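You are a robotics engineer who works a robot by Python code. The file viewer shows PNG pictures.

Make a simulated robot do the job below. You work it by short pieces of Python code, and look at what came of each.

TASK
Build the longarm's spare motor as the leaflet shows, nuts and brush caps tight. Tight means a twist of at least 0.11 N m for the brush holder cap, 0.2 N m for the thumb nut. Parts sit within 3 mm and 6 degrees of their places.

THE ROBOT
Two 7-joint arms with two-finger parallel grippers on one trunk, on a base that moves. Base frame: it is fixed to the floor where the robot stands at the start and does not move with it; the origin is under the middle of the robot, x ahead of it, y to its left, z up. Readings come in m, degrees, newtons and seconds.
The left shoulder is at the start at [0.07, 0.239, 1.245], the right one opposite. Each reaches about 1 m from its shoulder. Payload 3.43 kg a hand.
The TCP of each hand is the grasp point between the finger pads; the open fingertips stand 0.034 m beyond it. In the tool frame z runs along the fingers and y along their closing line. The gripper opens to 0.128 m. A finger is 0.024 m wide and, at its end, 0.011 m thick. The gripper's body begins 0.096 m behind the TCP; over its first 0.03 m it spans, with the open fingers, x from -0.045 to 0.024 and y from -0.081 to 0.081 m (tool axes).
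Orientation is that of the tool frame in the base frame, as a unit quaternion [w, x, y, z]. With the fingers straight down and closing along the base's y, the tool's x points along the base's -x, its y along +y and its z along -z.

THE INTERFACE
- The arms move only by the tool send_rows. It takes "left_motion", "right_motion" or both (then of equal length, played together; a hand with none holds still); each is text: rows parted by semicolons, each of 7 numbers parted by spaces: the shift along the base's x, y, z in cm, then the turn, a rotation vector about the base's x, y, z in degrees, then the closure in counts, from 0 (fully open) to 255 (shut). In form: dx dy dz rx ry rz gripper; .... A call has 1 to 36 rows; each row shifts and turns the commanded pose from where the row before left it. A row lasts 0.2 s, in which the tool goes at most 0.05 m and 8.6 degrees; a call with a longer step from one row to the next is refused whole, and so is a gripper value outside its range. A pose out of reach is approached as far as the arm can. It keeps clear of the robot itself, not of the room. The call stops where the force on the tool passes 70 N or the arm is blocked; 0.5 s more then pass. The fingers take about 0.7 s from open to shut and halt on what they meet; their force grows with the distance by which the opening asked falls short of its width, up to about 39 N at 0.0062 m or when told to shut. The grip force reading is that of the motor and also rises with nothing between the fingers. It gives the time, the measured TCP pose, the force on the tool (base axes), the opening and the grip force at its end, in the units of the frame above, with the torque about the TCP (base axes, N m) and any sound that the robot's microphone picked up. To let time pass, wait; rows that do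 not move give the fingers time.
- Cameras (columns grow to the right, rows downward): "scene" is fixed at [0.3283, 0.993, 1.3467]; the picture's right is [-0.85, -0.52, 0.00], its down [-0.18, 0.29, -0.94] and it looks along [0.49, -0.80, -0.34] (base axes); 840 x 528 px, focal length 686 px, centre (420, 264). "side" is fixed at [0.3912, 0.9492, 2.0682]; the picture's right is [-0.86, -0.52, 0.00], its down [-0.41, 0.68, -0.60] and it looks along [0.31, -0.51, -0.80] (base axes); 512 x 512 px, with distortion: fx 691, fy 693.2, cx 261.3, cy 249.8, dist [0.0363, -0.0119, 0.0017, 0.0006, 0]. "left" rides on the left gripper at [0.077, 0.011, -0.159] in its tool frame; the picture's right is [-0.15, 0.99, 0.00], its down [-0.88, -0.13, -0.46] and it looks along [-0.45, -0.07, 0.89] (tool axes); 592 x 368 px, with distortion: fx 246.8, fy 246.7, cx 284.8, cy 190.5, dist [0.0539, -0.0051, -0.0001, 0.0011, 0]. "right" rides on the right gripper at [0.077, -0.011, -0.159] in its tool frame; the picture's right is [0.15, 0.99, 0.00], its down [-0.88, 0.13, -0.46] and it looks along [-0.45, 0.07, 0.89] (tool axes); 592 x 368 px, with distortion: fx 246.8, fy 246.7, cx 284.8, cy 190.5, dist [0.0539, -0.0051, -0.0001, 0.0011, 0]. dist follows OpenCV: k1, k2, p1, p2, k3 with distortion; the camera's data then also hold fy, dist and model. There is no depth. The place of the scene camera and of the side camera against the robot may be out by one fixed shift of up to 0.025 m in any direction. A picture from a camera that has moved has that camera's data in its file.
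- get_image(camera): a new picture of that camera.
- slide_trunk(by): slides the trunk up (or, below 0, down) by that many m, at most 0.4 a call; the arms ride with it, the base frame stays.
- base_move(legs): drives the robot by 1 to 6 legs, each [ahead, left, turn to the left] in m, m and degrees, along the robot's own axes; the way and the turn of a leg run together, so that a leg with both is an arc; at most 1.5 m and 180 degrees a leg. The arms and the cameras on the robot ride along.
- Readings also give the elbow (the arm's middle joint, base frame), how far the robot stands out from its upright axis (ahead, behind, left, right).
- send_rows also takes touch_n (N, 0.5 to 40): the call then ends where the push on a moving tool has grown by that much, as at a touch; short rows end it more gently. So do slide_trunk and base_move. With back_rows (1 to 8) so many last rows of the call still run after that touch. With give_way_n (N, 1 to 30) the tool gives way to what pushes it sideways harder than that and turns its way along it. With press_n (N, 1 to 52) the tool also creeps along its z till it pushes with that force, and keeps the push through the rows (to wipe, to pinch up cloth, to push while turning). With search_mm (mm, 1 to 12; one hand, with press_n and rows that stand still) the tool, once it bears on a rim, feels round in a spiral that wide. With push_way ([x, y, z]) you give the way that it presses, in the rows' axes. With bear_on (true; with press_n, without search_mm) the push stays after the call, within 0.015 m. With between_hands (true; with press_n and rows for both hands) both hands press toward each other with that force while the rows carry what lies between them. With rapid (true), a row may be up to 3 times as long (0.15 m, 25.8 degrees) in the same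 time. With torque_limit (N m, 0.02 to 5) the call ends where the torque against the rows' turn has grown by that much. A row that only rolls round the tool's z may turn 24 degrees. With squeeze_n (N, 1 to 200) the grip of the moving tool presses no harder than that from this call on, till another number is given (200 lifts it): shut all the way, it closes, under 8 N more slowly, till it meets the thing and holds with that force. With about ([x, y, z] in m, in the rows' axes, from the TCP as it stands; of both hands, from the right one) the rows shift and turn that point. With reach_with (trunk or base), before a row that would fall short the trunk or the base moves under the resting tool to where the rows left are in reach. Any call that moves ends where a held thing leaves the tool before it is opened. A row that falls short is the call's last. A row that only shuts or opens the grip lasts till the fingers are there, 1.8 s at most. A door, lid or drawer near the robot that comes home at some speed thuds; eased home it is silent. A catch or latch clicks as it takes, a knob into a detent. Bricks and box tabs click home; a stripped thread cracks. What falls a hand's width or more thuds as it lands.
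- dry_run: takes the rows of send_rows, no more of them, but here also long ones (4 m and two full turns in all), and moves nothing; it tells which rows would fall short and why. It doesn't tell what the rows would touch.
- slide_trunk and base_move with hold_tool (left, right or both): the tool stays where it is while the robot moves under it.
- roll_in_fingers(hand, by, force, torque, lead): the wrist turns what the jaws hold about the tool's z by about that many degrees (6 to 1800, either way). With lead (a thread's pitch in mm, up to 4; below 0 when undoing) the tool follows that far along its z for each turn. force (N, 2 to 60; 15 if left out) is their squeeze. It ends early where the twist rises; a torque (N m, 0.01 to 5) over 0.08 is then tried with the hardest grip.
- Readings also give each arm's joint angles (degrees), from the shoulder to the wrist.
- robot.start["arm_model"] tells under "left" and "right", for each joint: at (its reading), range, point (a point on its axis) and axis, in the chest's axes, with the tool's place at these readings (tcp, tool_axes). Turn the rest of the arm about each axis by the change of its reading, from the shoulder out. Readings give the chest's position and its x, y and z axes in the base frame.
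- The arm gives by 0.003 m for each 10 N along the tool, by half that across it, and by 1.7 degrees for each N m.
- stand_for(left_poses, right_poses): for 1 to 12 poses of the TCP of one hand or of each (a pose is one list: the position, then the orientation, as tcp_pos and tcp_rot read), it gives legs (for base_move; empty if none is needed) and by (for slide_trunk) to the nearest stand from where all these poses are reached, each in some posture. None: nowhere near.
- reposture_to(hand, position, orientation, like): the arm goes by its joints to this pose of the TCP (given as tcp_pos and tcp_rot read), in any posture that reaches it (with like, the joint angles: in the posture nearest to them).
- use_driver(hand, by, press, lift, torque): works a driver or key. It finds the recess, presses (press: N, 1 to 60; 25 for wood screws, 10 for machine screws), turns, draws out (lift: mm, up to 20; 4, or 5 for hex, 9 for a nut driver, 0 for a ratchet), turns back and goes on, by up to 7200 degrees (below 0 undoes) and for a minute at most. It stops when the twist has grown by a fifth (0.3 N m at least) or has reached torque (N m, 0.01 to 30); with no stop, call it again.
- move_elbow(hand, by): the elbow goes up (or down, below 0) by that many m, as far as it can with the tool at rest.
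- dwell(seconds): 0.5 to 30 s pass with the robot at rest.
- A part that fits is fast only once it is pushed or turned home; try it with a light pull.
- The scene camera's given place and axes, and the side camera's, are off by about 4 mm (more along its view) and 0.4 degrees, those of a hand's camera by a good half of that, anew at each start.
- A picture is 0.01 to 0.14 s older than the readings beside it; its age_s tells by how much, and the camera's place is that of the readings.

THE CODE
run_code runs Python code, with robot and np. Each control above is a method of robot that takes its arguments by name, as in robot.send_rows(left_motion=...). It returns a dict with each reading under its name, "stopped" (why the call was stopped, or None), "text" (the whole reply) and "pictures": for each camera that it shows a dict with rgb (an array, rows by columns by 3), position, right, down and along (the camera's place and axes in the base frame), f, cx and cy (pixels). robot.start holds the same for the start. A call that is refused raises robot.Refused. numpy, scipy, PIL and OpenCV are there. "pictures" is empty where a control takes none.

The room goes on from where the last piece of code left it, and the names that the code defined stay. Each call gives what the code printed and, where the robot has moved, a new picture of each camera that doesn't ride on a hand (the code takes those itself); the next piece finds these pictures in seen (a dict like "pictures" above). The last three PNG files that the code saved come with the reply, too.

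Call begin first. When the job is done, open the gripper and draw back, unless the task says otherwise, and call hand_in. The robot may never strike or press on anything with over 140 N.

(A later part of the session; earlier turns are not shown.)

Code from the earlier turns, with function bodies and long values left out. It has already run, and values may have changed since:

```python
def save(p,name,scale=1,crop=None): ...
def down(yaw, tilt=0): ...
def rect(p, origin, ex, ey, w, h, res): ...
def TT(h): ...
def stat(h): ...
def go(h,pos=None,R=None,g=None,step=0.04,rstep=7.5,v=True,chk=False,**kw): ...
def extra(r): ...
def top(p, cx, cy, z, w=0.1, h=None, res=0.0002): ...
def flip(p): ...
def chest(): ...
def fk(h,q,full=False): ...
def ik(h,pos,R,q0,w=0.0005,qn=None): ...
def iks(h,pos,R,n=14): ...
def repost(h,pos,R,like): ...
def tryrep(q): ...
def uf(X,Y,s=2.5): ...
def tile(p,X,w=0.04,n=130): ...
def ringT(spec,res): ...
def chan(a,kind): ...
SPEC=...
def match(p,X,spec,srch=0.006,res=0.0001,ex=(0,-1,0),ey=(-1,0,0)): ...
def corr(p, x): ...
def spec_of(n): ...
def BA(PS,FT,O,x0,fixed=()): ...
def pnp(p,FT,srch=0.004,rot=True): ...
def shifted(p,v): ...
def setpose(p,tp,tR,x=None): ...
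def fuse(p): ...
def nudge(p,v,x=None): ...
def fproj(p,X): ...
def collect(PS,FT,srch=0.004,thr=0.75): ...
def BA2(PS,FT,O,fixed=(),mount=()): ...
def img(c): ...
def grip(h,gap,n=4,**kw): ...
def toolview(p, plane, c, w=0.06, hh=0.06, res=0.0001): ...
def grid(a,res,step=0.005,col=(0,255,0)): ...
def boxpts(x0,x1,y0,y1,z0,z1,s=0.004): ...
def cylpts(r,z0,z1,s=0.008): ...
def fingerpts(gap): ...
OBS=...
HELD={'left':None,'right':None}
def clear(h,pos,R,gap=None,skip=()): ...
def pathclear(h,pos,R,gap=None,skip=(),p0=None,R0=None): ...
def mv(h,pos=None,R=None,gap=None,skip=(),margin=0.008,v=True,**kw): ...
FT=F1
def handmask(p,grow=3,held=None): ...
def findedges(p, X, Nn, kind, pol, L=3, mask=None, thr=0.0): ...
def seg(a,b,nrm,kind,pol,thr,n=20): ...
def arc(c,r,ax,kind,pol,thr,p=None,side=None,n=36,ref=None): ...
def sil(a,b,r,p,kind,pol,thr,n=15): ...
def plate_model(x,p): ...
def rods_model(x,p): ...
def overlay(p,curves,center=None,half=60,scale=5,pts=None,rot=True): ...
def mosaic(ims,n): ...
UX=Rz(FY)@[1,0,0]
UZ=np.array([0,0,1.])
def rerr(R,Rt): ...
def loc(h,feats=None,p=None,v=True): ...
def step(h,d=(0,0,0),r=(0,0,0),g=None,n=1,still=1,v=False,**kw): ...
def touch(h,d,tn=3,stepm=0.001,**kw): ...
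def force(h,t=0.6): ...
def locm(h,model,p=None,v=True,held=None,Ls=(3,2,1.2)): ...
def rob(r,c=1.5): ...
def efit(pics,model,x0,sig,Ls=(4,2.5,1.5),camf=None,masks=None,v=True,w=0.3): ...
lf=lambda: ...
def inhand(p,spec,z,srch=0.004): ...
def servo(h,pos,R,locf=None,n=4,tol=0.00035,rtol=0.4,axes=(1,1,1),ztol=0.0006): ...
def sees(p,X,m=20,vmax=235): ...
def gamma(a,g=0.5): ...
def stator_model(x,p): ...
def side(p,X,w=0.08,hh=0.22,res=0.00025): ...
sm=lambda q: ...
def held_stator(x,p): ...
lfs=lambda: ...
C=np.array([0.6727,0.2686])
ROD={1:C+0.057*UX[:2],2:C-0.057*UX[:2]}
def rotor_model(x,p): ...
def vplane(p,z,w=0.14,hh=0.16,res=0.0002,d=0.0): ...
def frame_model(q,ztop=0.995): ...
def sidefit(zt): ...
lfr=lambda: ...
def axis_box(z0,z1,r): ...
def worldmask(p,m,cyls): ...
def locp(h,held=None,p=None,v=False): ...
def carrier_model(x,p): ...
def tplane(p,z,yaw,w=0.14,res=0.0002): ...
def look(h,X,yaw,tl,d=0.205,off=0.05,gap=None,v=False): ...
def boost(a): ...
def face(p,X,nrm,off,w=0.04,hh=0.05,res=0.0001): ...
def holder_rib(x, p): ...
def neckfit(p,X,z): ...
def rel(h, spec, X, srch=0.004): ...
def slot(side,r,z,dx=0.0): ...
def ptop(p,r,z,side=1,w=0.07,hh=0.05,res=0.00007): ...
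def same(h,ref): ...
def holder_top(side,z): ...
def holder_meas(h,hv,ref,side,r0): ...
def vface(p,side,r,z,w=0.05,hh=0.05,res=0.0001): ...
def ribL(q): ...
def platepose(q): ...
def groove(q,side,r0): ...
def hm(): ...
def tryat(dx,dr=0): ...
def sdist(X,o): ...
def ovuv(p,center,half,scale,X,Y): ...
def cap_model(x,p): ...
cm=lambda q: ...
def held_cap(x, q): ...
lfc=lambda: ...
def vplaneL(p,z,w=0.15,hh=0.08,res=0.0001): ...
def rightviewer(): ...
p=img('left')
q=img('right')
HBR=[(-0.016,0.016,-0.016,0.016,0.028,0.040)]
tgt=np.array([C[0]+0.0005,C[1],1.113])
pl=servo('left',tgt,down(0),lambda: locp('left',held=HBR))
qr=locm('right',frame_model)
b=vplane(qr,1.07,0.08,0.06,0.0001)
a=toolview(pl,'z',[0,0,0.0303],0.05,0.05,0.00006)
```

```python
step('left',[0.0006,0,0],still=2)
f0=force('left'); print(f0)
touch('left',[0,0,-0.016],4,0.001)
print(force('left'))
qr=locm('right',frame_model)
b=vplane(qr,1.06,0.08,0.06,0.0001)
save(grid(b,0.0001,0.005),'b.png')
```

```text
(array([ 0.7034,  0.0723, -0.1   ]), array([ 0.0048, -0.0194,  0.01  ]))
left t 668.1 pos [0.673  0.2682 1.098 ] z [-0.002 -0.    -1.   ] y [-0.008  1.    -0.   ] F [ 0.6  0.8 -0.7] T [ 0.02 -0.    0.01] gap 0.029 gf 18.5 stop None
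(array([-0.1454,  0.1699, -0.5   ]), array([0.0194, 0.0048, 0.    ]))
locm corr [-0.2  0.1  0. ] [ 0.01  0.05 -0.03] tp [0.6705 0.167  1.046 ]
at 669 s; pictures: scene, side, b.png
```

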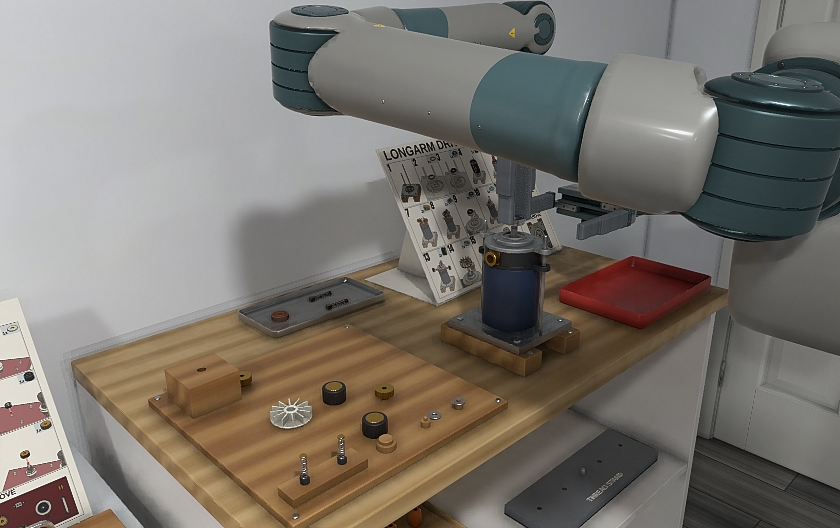

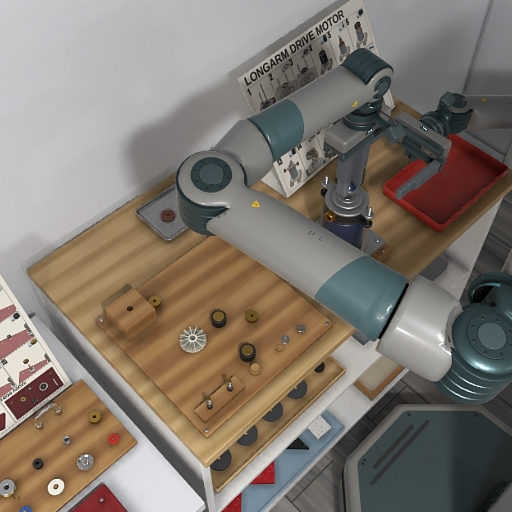

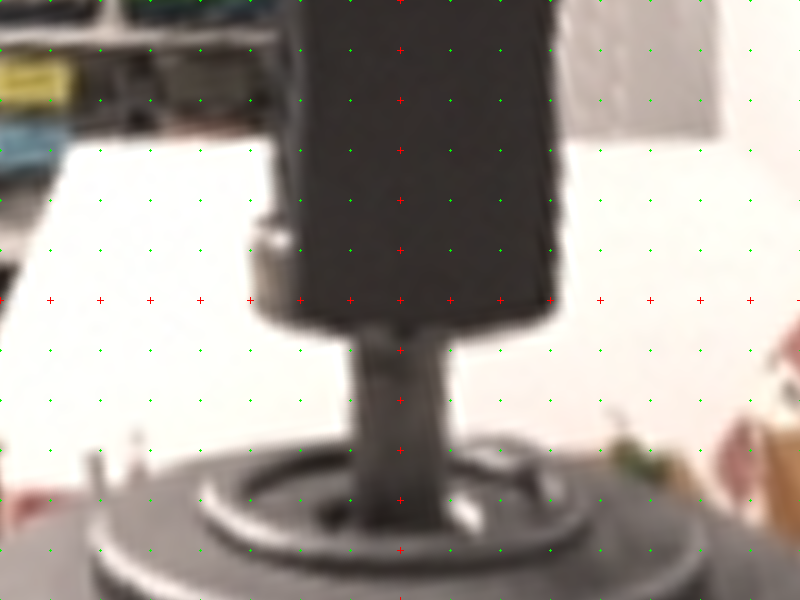

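```python
touch('left',[-0.0004,0,-0.014],5,0.001)
touch('left',[0,0,-0.010],5,0.0005)
print(force('left'))
qr=locm('right',frame_model)
b=vplane(qr,1.05,0.08,0.06,0.0001)
save(grid(gamma(b,0.7),0.0001,0.005),'b.png')
pl=locp('left',held=HBR,v=True); o=inhand(pl,SPEC['brg'],0.0303)
```

```text
left t 672.1 pos [0.673  0.2692 1.0842] z [-0.002 -0.    -1.   ] y [-0.008  1.    -0.   ] F [ 0.3 -0.4 -0.2] T [0.03 0.03 0.02] gap 0.029 gf 18.3 stop None
   >> stopped in row 20 (left hand): the force on the tool changed by as much as was asked; the commanded pose now lies on the row's line, as far along as the tool got
left t 676.8 pos [0.673  0.2683 1.0776] z [-0.002 -0.    -1.   ] y [-0.008  1.    -0.   ] F [ 0.4 -0.   0. ] T [-0.03 -0.01  0.02] gap 0.029 gf 17.8 stop stopped in row 20 (left hand): the force on the tool changed by as much as was asked; the commanded pose now lies on the row's line, as far along as the tool got
(array([ 0.6306, -0.0489, -1.1   ]), array([-0.0121,  0.0073,  0.04  ]))
locm corr [-0.4  0.3 -0. ] [ 0.01  0.04 -0.02] tp [0.6704 0.1671 1.046 ]
locp corr [ 0.6  0.4 -0.3] [ 0.03 -0.04 -0.04] tp [0.6736 0.2691 1.0766]
in hand [ 0.8 -0.  30.3] 0.7
at 677 s; pictures: scene, side, b.png
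```

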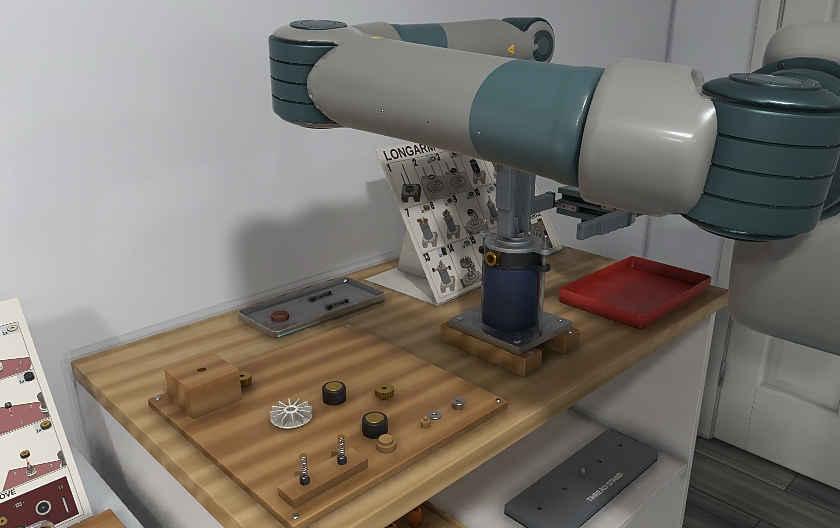

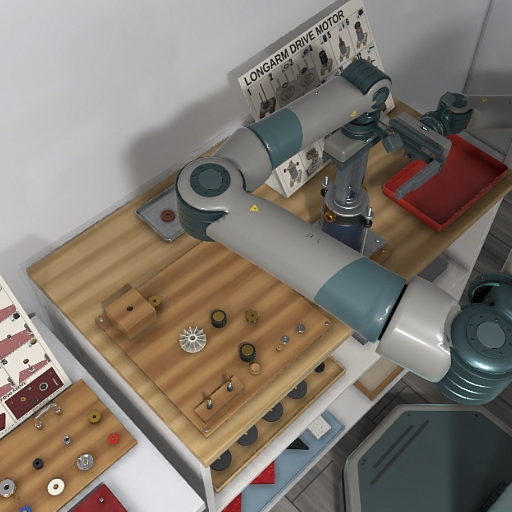

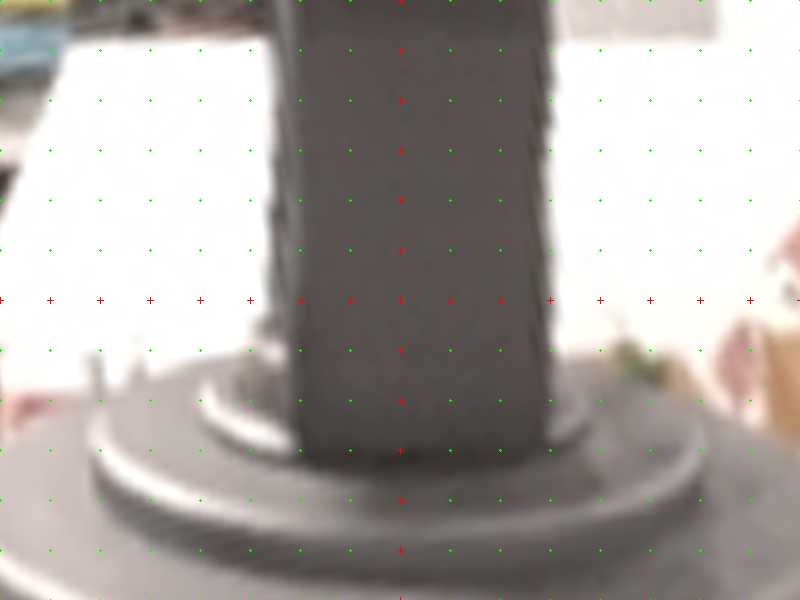

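```python
touch('left',[0,0,-0.003],8,0.0003)
print(force('left'))
grip('left',0.040,n=4)
step('left',[0,0,0.05],n=3)
step('left',[0.02,0,0.0],n=2)
pl=locp('left',v=True); qr=locm('right',frame_model)
b=vplane(qr,1.05,0.14,0.06,0.0001)
save(grid(gamma(b,0.8),0.0001,0.005),'b.png')
a=top(pl,C[0],C[1],1.047,0.08,res=0.0001); save(grid(a,0.0001,0.01),'a.png')
print(match(pl,np.array([*C,1.047]),SPEC['brg']))
```

```text
left t 679.7 pos [0.6732 0.268  1.0776] z [-0.002  0.002 -1.   ] y [-0.008  1.     0.002] F [-1.5  1.9  6.7] T [0.04 0.03 0.01] gap 0.029 gf 18.6 stop None
(array([-1.7694,  1.7231,  7.1   ]), array([0.1092, 0.0581, 0.02  ]))
locp corr [-0.2  0.1 -0.2] [ 0.01 -0.   -0.01] tp [0.6935 0.2681 1.1228]
locm corr [-0.1  0.1  0. ] [ 0.01  0.05 -0.03] tp [0.6707 0.1669 1.0459]
(array([0.6732, 0.2687, 1.047 ]), 0.7411231398582458)
at 684 s; pictures: scene, side, b.png, a.png
```

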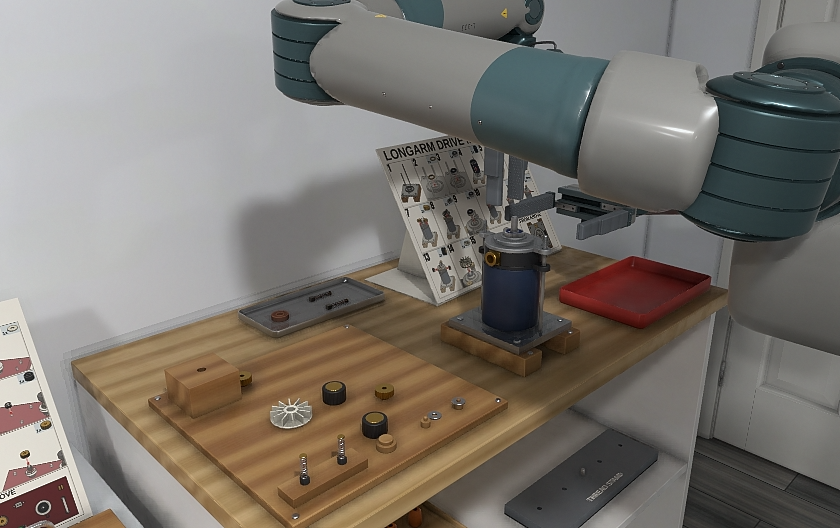

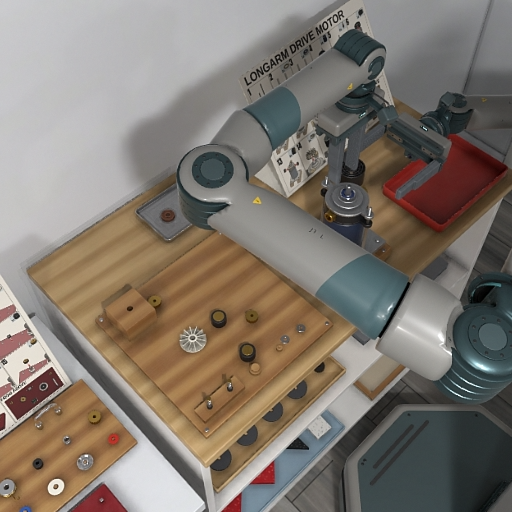

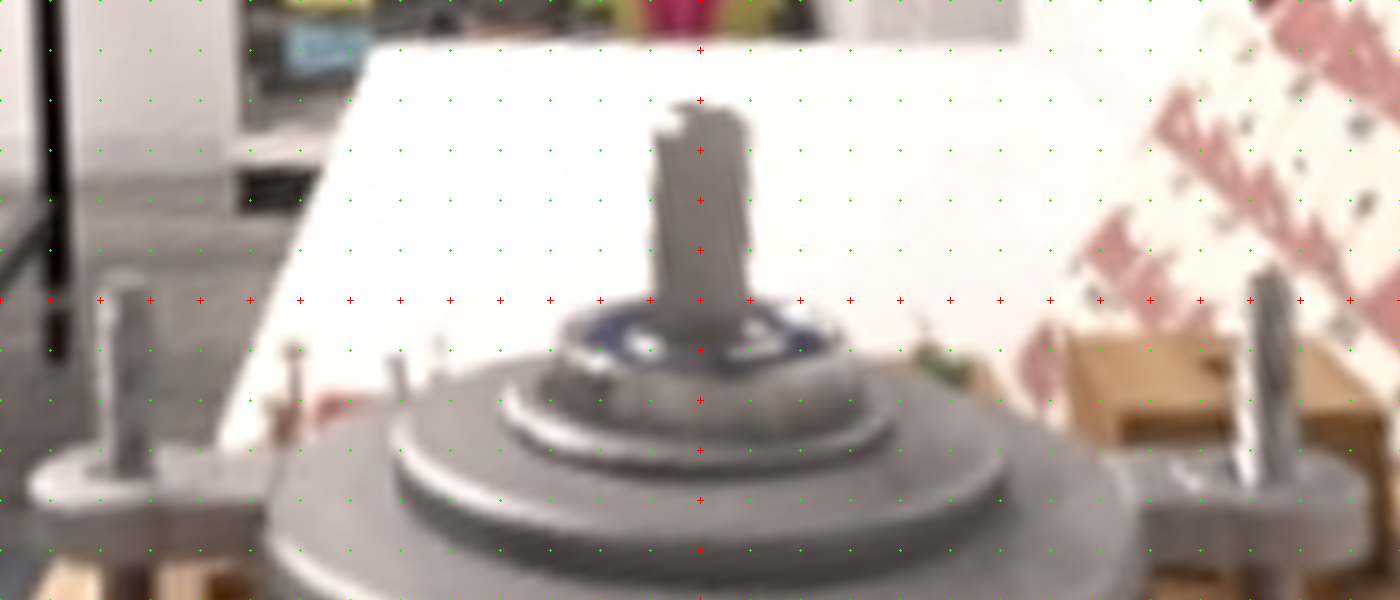

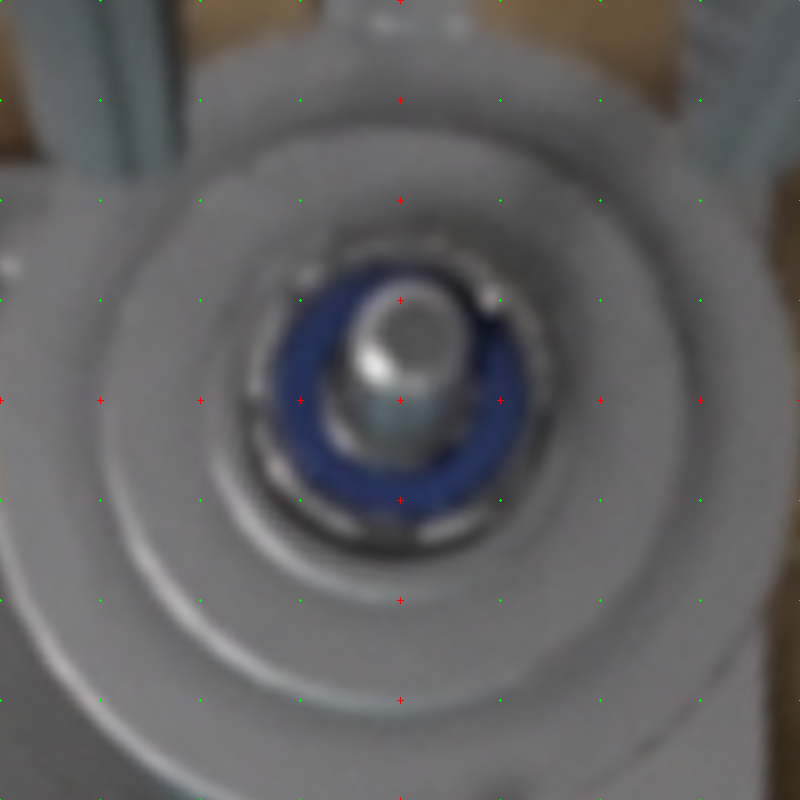

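```python
OBS['brg2']=('c',C[0],C[1],0.016,1.048)
mv('left',[0.69,0.33,1.15],down(0),gap=0.05,v=False)
mv('left',[0.65,0.47,1.08],down(30),v=False)
p1=look('left',FT['wash1'],0,0,d=0.24,off=0.03,v=True); stat('left')
p2=look('left',FT['wash1'],90,-25,d=0.23,off=0.03,v=True); stat('left')
save(p1,'a.png',2); save(p2,'b.png',2)
save(mosaic([grid(top(p,0.595,0.505,0.8736,0.1,0.06,0.0001),0.0001,0.01) for p in(p1,p2)],1) if True else None,'c.png')
```

```text
loc ['cap1', 'cap2', 'wash2', 'wash1', 'fan'] corr [-0.3 -0.1 -0.7] tp [0.6199 0.4796 0.9627] res 0.47
left t 688.6 pos [0.6203 0.4797 0.9636] z [ 0.  0. -1.] y [0.004 1.    0.   ] F [-0.7 -0.7 -0.4] T [-0.01  0.01  0.02] gap 0.0501 gf 0.0 stop None
loc ['cap1', 'nut1', 'wash2', 'wash1'] corr [ 0.2 -0.  -0.1] tp [0.5893 0.5353 0.9321] res 0.07
left t 692.6 pos [0.5882 0.5355 0.9326] z [ 0.001 -0.422 -0.907] y [-1.    -0.005  0.001] F [-0.   0.2 -0.5] T [-0.   -0.02 -0.01] gap 0.0501 gf 0.1 stop None
at 693 s; pictures: scene, side, a.png, b.png, c.png
```

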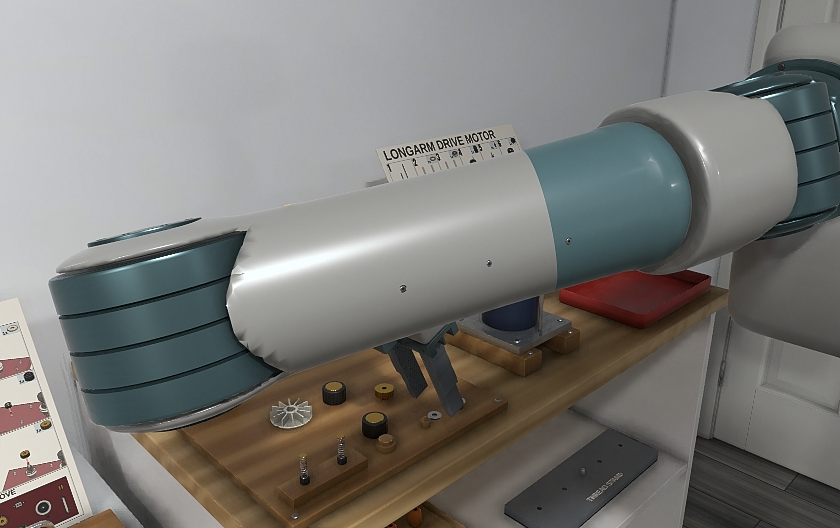

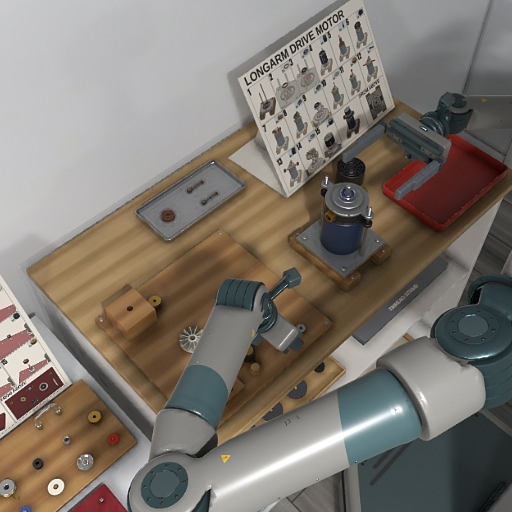

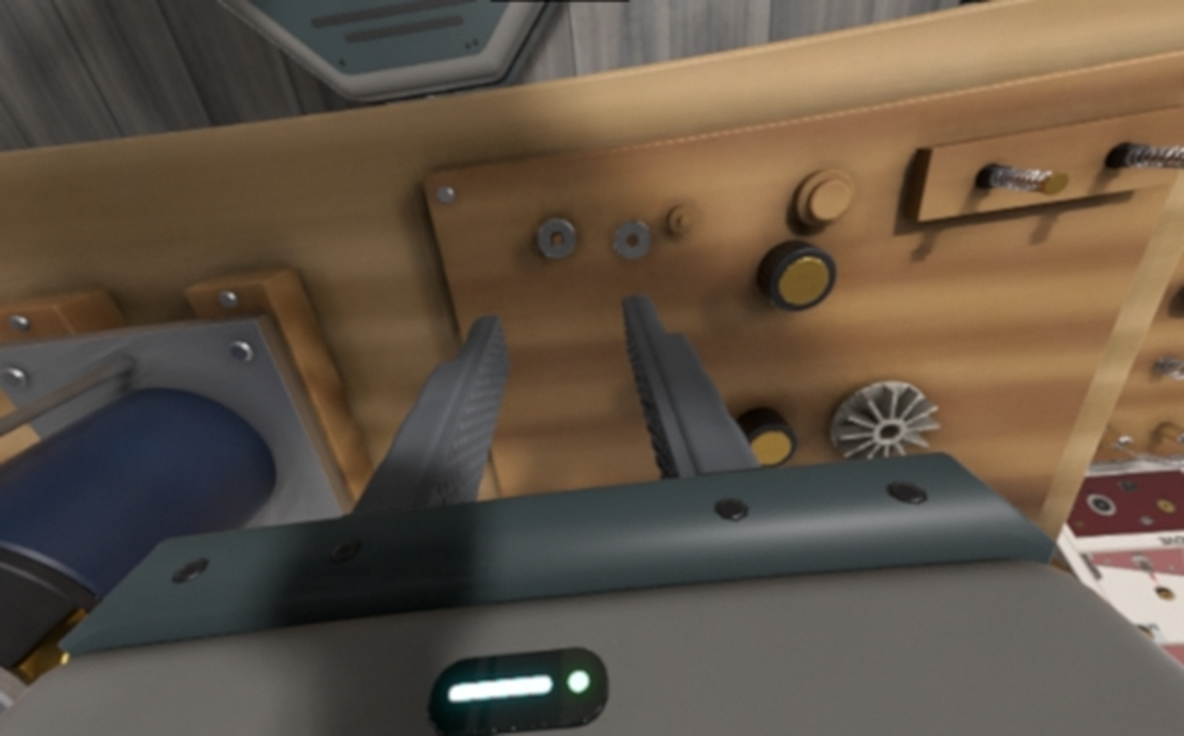

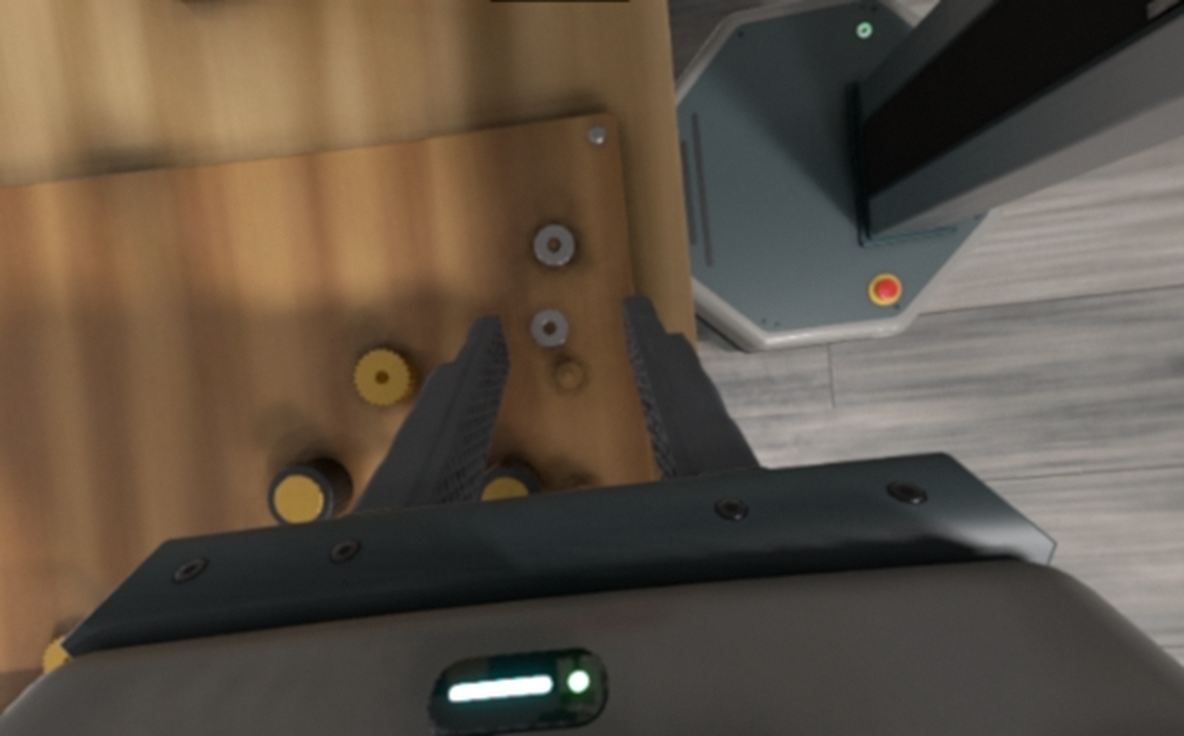

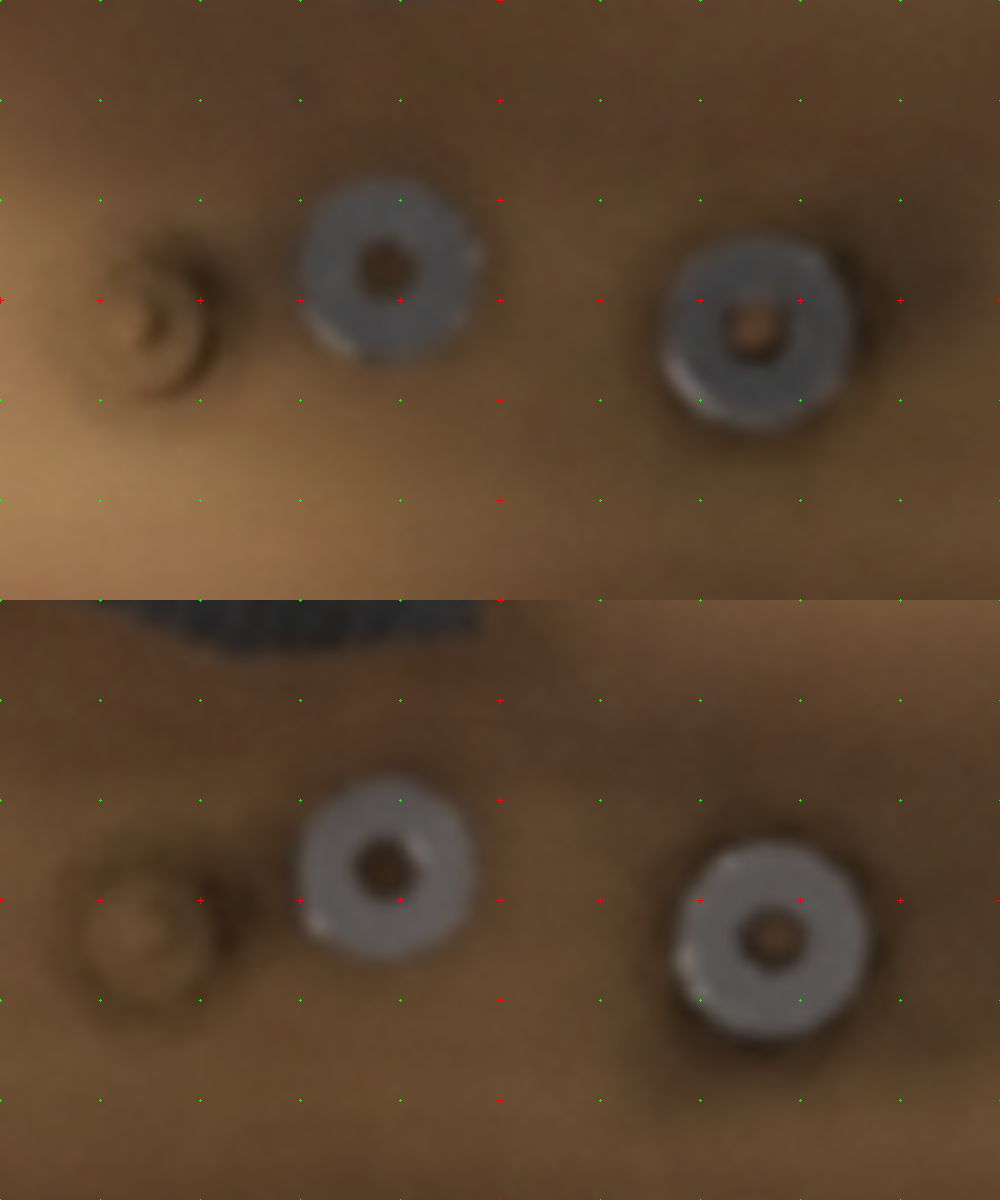

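```python
W1=FT['wash1'].copy()
mv('left',[0.60,0.50,0.97],down(45),gap=0.03,v=False)
mv('left',[W1[0],W1[1],0.93],down(0),gap=0.027,v=False,skip=('wash1',))
p=servo('left',[W1[0],W1[1],0.922],down(0))
step('left',[0,0,-0.010],n=2,still=2)
p=servo('left',[W1[0],W1[1],0.912],down(0),n=2)
o=inhand(p,SPEC['wash'],p['tp'][2]-W1[2]); print(p['tp'],force('left'))
save(grid(gamma(toolview(p,'z',[0,0,p['tp'][2]-W1[2]],0.06,0.05,0.0001),0.7),0.0001,0.005),'a.png')
```

```text
servo 0 err mm [ 0.01  0.13 -8.04] deg [-0.12 -0.17 -0.25]
 servo 4 err mm [-0.45  0.01  0.37] deg [0.11 0.09 0.22]
 servo 0 err mm [-0.    0.27 -0.61] deg [0.16 0.05 0.25]
 servo 2 err mm [ 0.37  0.08 -0.29] deg [ 0.14 -0.05 -0.22]
in hand [-0.3   0.1  30.68] 0.89
[0.5902 0.4795 0.9123] (array([ 0.873 , -0.1946, -0.7   ]), array([-0.017 ,  0.0267, -0.03  ]))
at 703 s; pictures: scene, side, a.png
```

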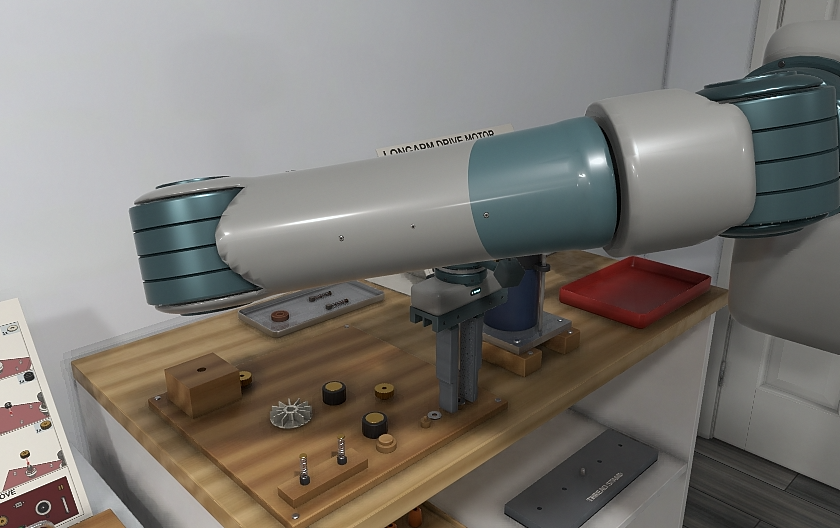

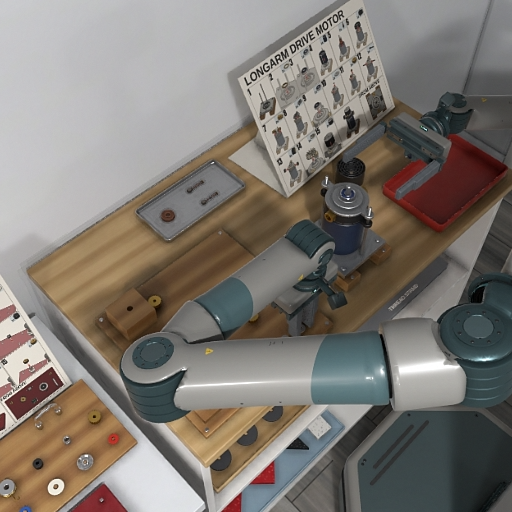

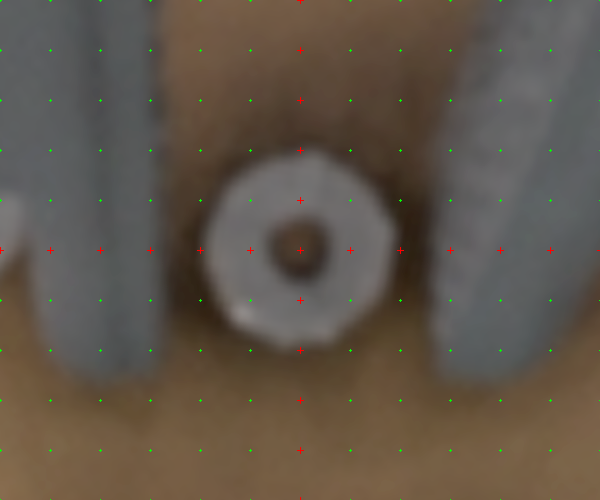

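```python
grip('left',0,n=8,squeeze_n=7); stat('left')
p=loc('left',feats={k:v for k,v in FT.items() if k!='wash1'}); zW=p['tp'][2]-W1[2]; o=inhand(p,SPEC['wash'],zW)
a1=grid(gamma(toolview(p,'z',[0,0,zW],0.05,0.04,0.0001),0.7),0.0001,0.005)
step('left',[0,0,0.006],n=4); step('left',[0,0,0.03],n=2); stat('left')
FT.pop('wash1'); OBS.pop('wash1'); OBS['pegW1']=('c',W1[0],W1[1],0.006,0.885)
p=img('left'); o=inhand(p,SPEC['wash'],zW)
a2=grid(gamma(toolview(p,'z',[0,0,zW],0.05,0.04,0.0001),0.7),0.0001,0.005)
save(mosaic([a1,a2],2),'a.png')
```

```text
left t 705.1 pos [0.5916 0.4798 0.9125] z [-0.006 -0.001 -1.   ] y [-0.002  1.    -0.001] F [-1.  0. -1.] T [0.03 0.01 0.  ] gap 0.0175 gf 8.3 stop None
loc ['cap2', 'wash2'] corr [-1.3 -0.1 -0. ] tp [0.5901 0.4794 0.9131] res 0.25
in hand [-0.6  -0.1  31.45] 0.58
left t 707.2 pos [0.5905 0.4799 0.9474] z [-0.006 -0.001 -1.   ] y [-0.002  1.    -0.001] F [ 0.7  0.3 -0.5] T [0. 0. 0.] gap 0.0175 gf 7.9 stop None
in hand [-0.2  -0.   31.45] 0.59
at 707 s; pictures: scene, side, a.png
```

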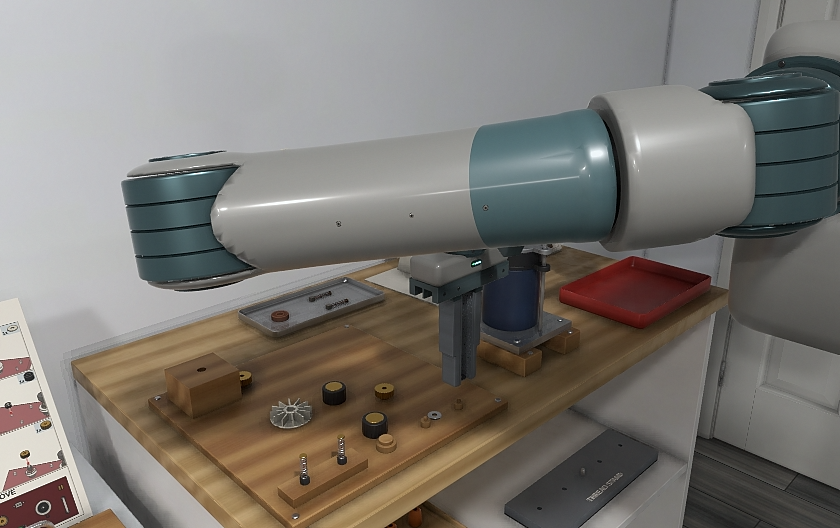

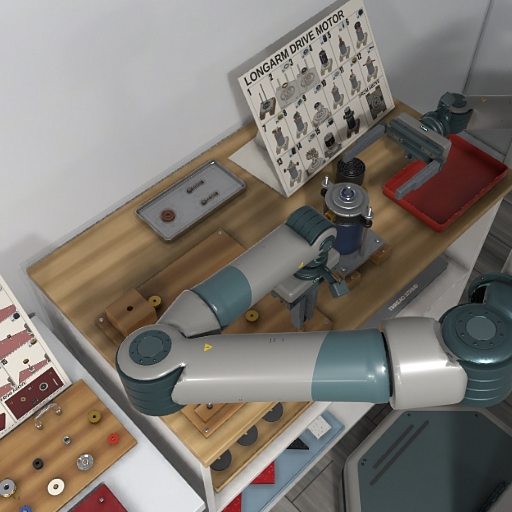

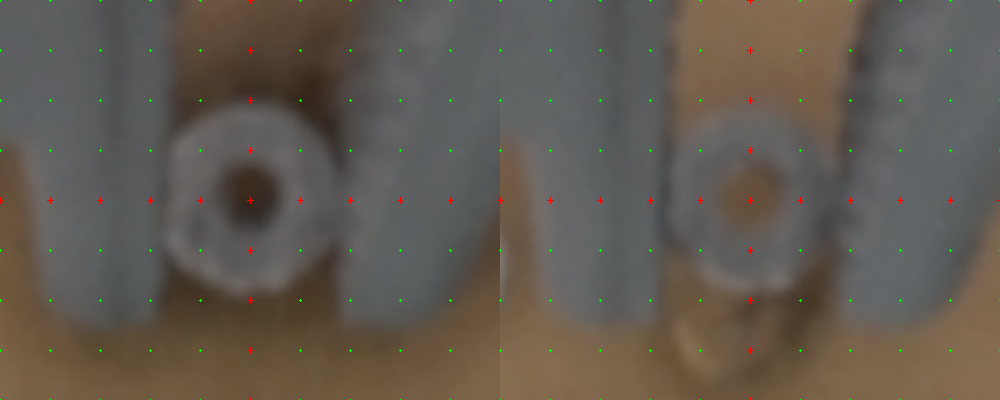

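```python
HW=[(-0.0095,0.0095,-0.0095,0.0095,0.030,0.034)]
mv('left',[0.62,0.46,1.10],down(0),v=False)
mv('left',[0.73,0.36,1.13],down(0),v=False)
mv('left',[ROD[1][0]+0.014,ROD[1][1],1.10],down(0))
pl=locp('left',held=HW,v=True); qr=locm('right',frame_model)
a=top(pl,*ROD[1],1.052,0.04,res=0.00005); save(grid(gamma(a,0.8),0.00005,0.005),'a.png')
def vrod(p,i,z,w=0.05,hh=0.05,res=0.0001):
    X=np.array([*ROD[i],z]); return rect(p,X-UX*w/2+UZ*hh/2,UX,-UZ,w+res*.01,hh+res*.01,res)
save(grid(vrod(qr,1,1.05,0.05,0.05,0.00005),0.00005,0.005),'b.png')
```

```text
left t 711.2 pos [0.7443 0.2693 1.0983] z [-0.     0.002 -1.   ] y [-0.004  1.     0.002] F [ 1.6 -0.2 -0.3] T [-0.03  0.   -0.02] gap 0.0175 gf 7.8 stop None
locp corr [-0.4 -0.2 -0.1] [-0.01  0.   -0.01] tp [0.7436 0.2688 1.0991]
locm corr [-0.6  0.3 -0. ] [ 0.01  0.04 -0.02] tp [0.6703 0.167  1.0466]
at 711 s; pictures: scene, side, a.png, b.png
```

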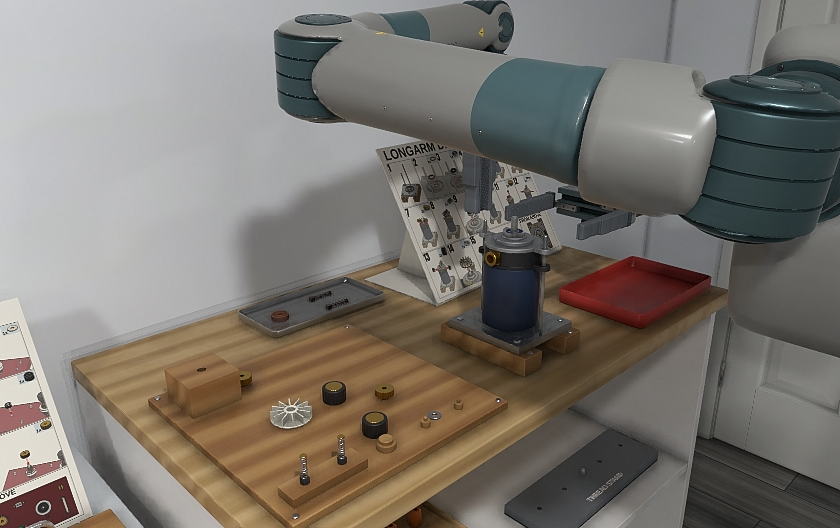

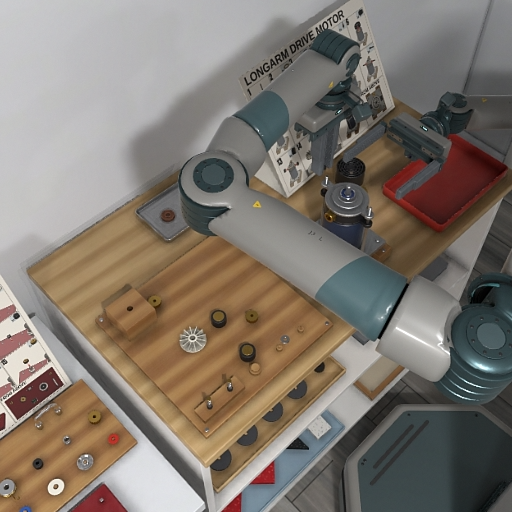

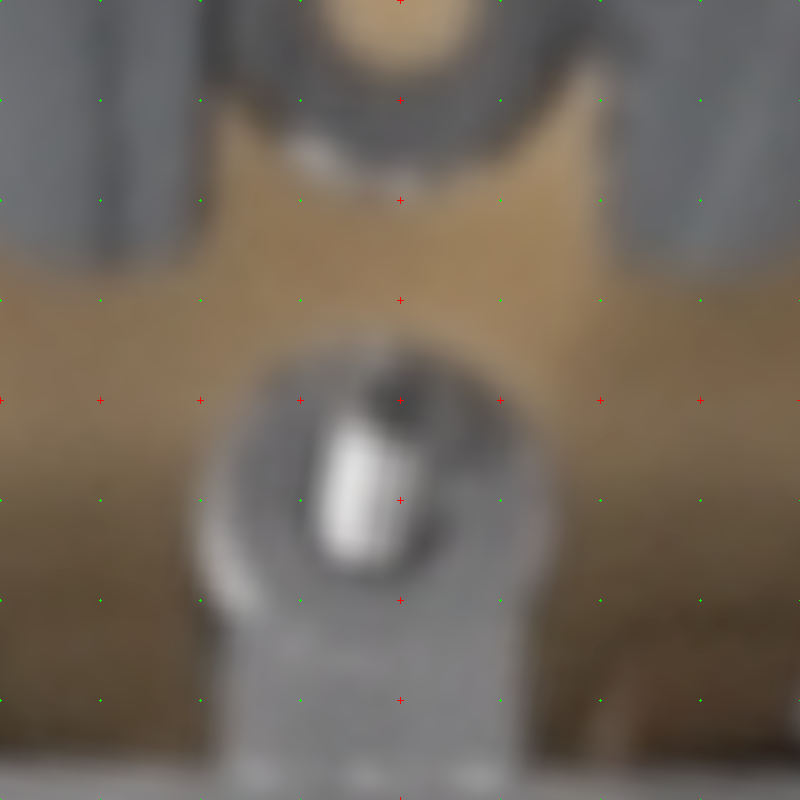

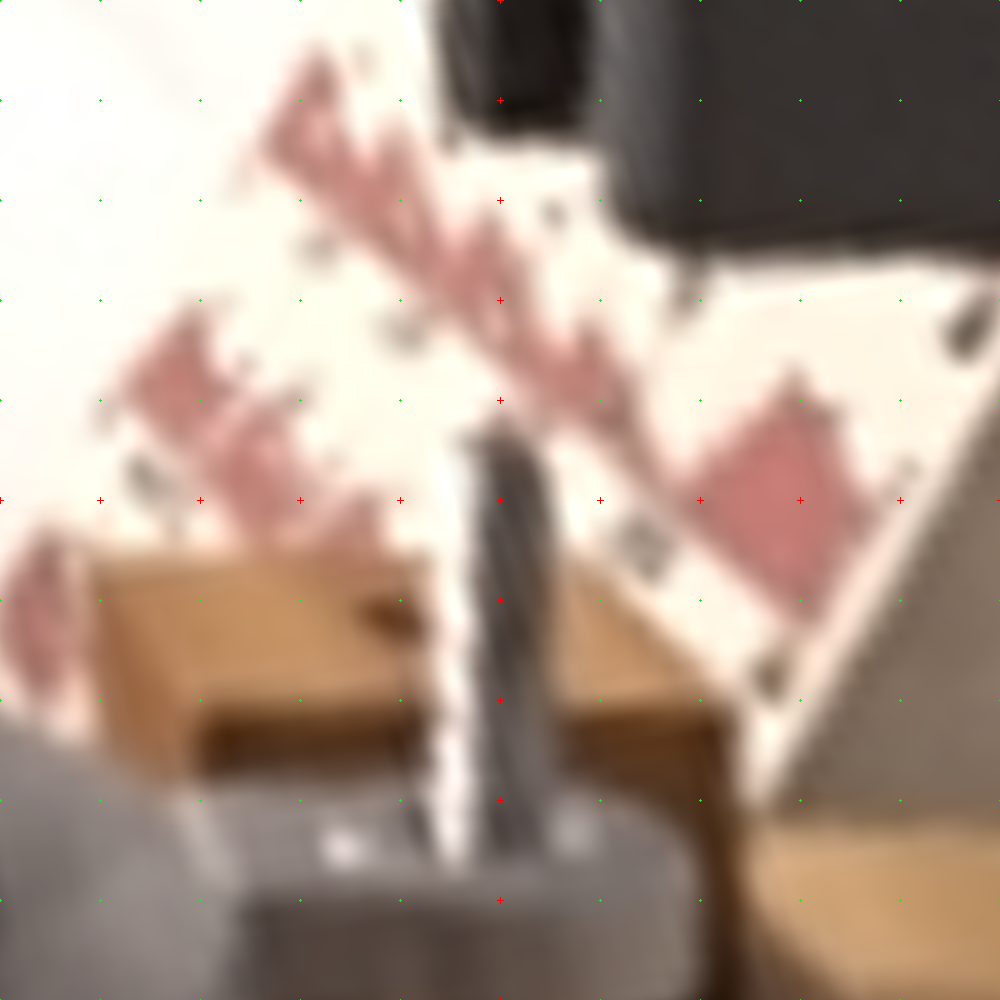

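```python
tgt=np.array([ROD[1][0]-0.0003,ROD[1][1]+0.0001,1.0885])
step('left',tgt-pl['tp'],n=2,still=2)
pl=servo('left',tgt,down(0),lambda: locp('left',held=HW))
a1=grid(gamma(toolview(pl,'z',[0,0,0.031],0.04,0.04,0.00006),0.7),0.00006,0.005)
qr=locm('right',frame_model)
save(a1,'a.png'); save(grid(vrod(qr,1,1.05,0.05,0.05,0.00007),0.00007,0.005),'b.png')
```

```text
servo 0 err mm [-0.39  0.53 -0.28] deg [-0.06  0.01 -0.21]
 servo 4 err mm [-0.   -0.06  0.02] deg [-0.02  0.04 -0.23]
locm corr [-0.5  0.  -0. ] [ 0.    0.04 -0.02] tp [0.6705 0.1672 1.0458]
at 715 s; pictures: scene, side, a.png, b.png
```

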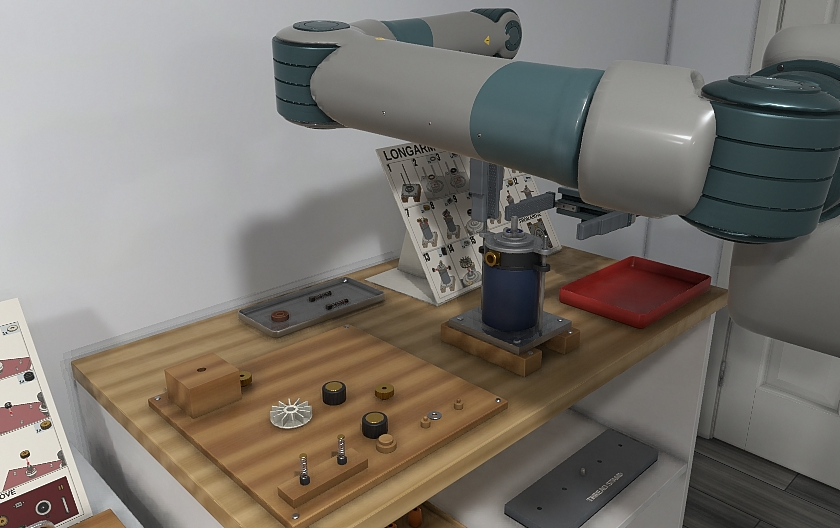

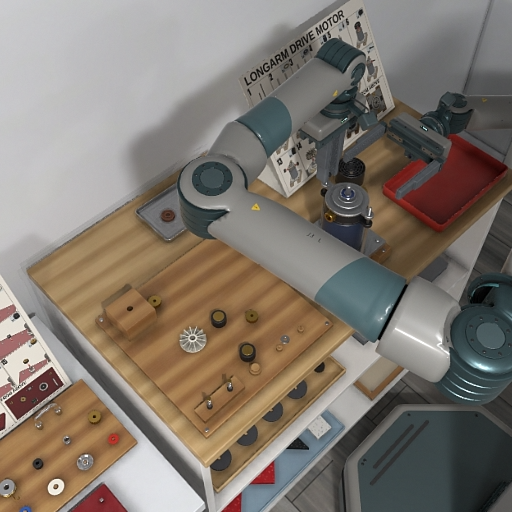

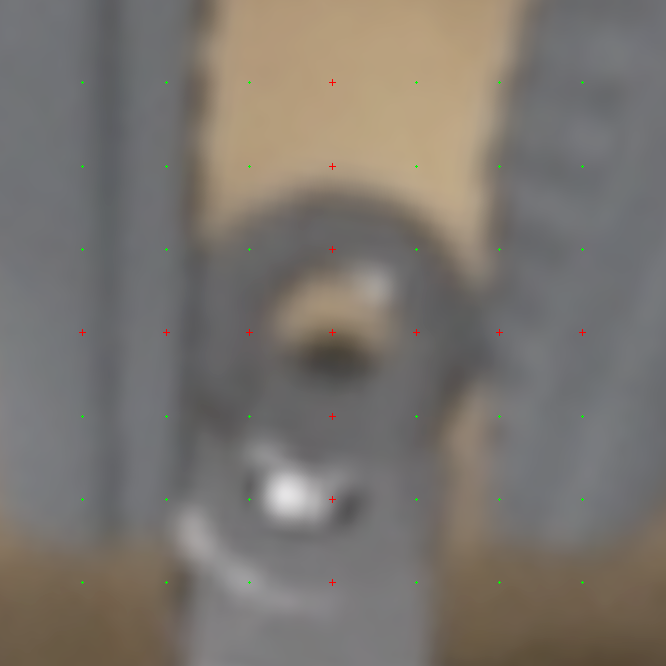

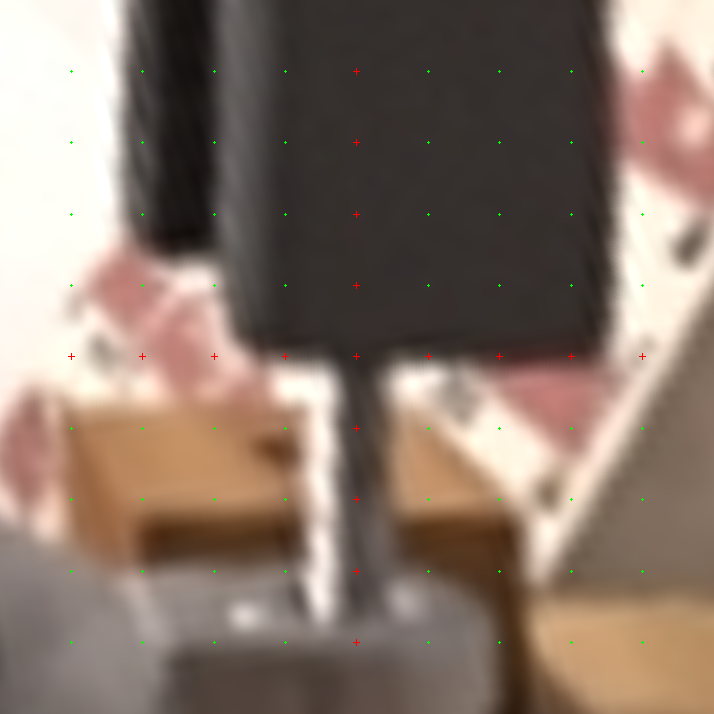

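```python
touch('left',[0,0,-0.008],4,0.0007)
pl=locp('left',held=HW,v=True)
a1=grid(gamma(toolview(pl,'z',[0,0,0.031],0.04,0.04,0.00006),0.7),0.00006,0.005)
save(a1,'a.png')
```

```text
left t 718.2 pos [0.7299 0.2672 1.0801] z [-0.     0.002 -1.   ] y [-0.004  1.     0.002] F [-0.7  0.1 -0.4] T [-0.    0.01  0.05] gap 0.0175 gf 8.3 stop None
locp corr [-0.1 -0.2 -0.1] [-0.01 -0.01 -0.01] tp [0.7299 0.2673 1.0805]
at 718 s; pictures: scene, side, a.png
```

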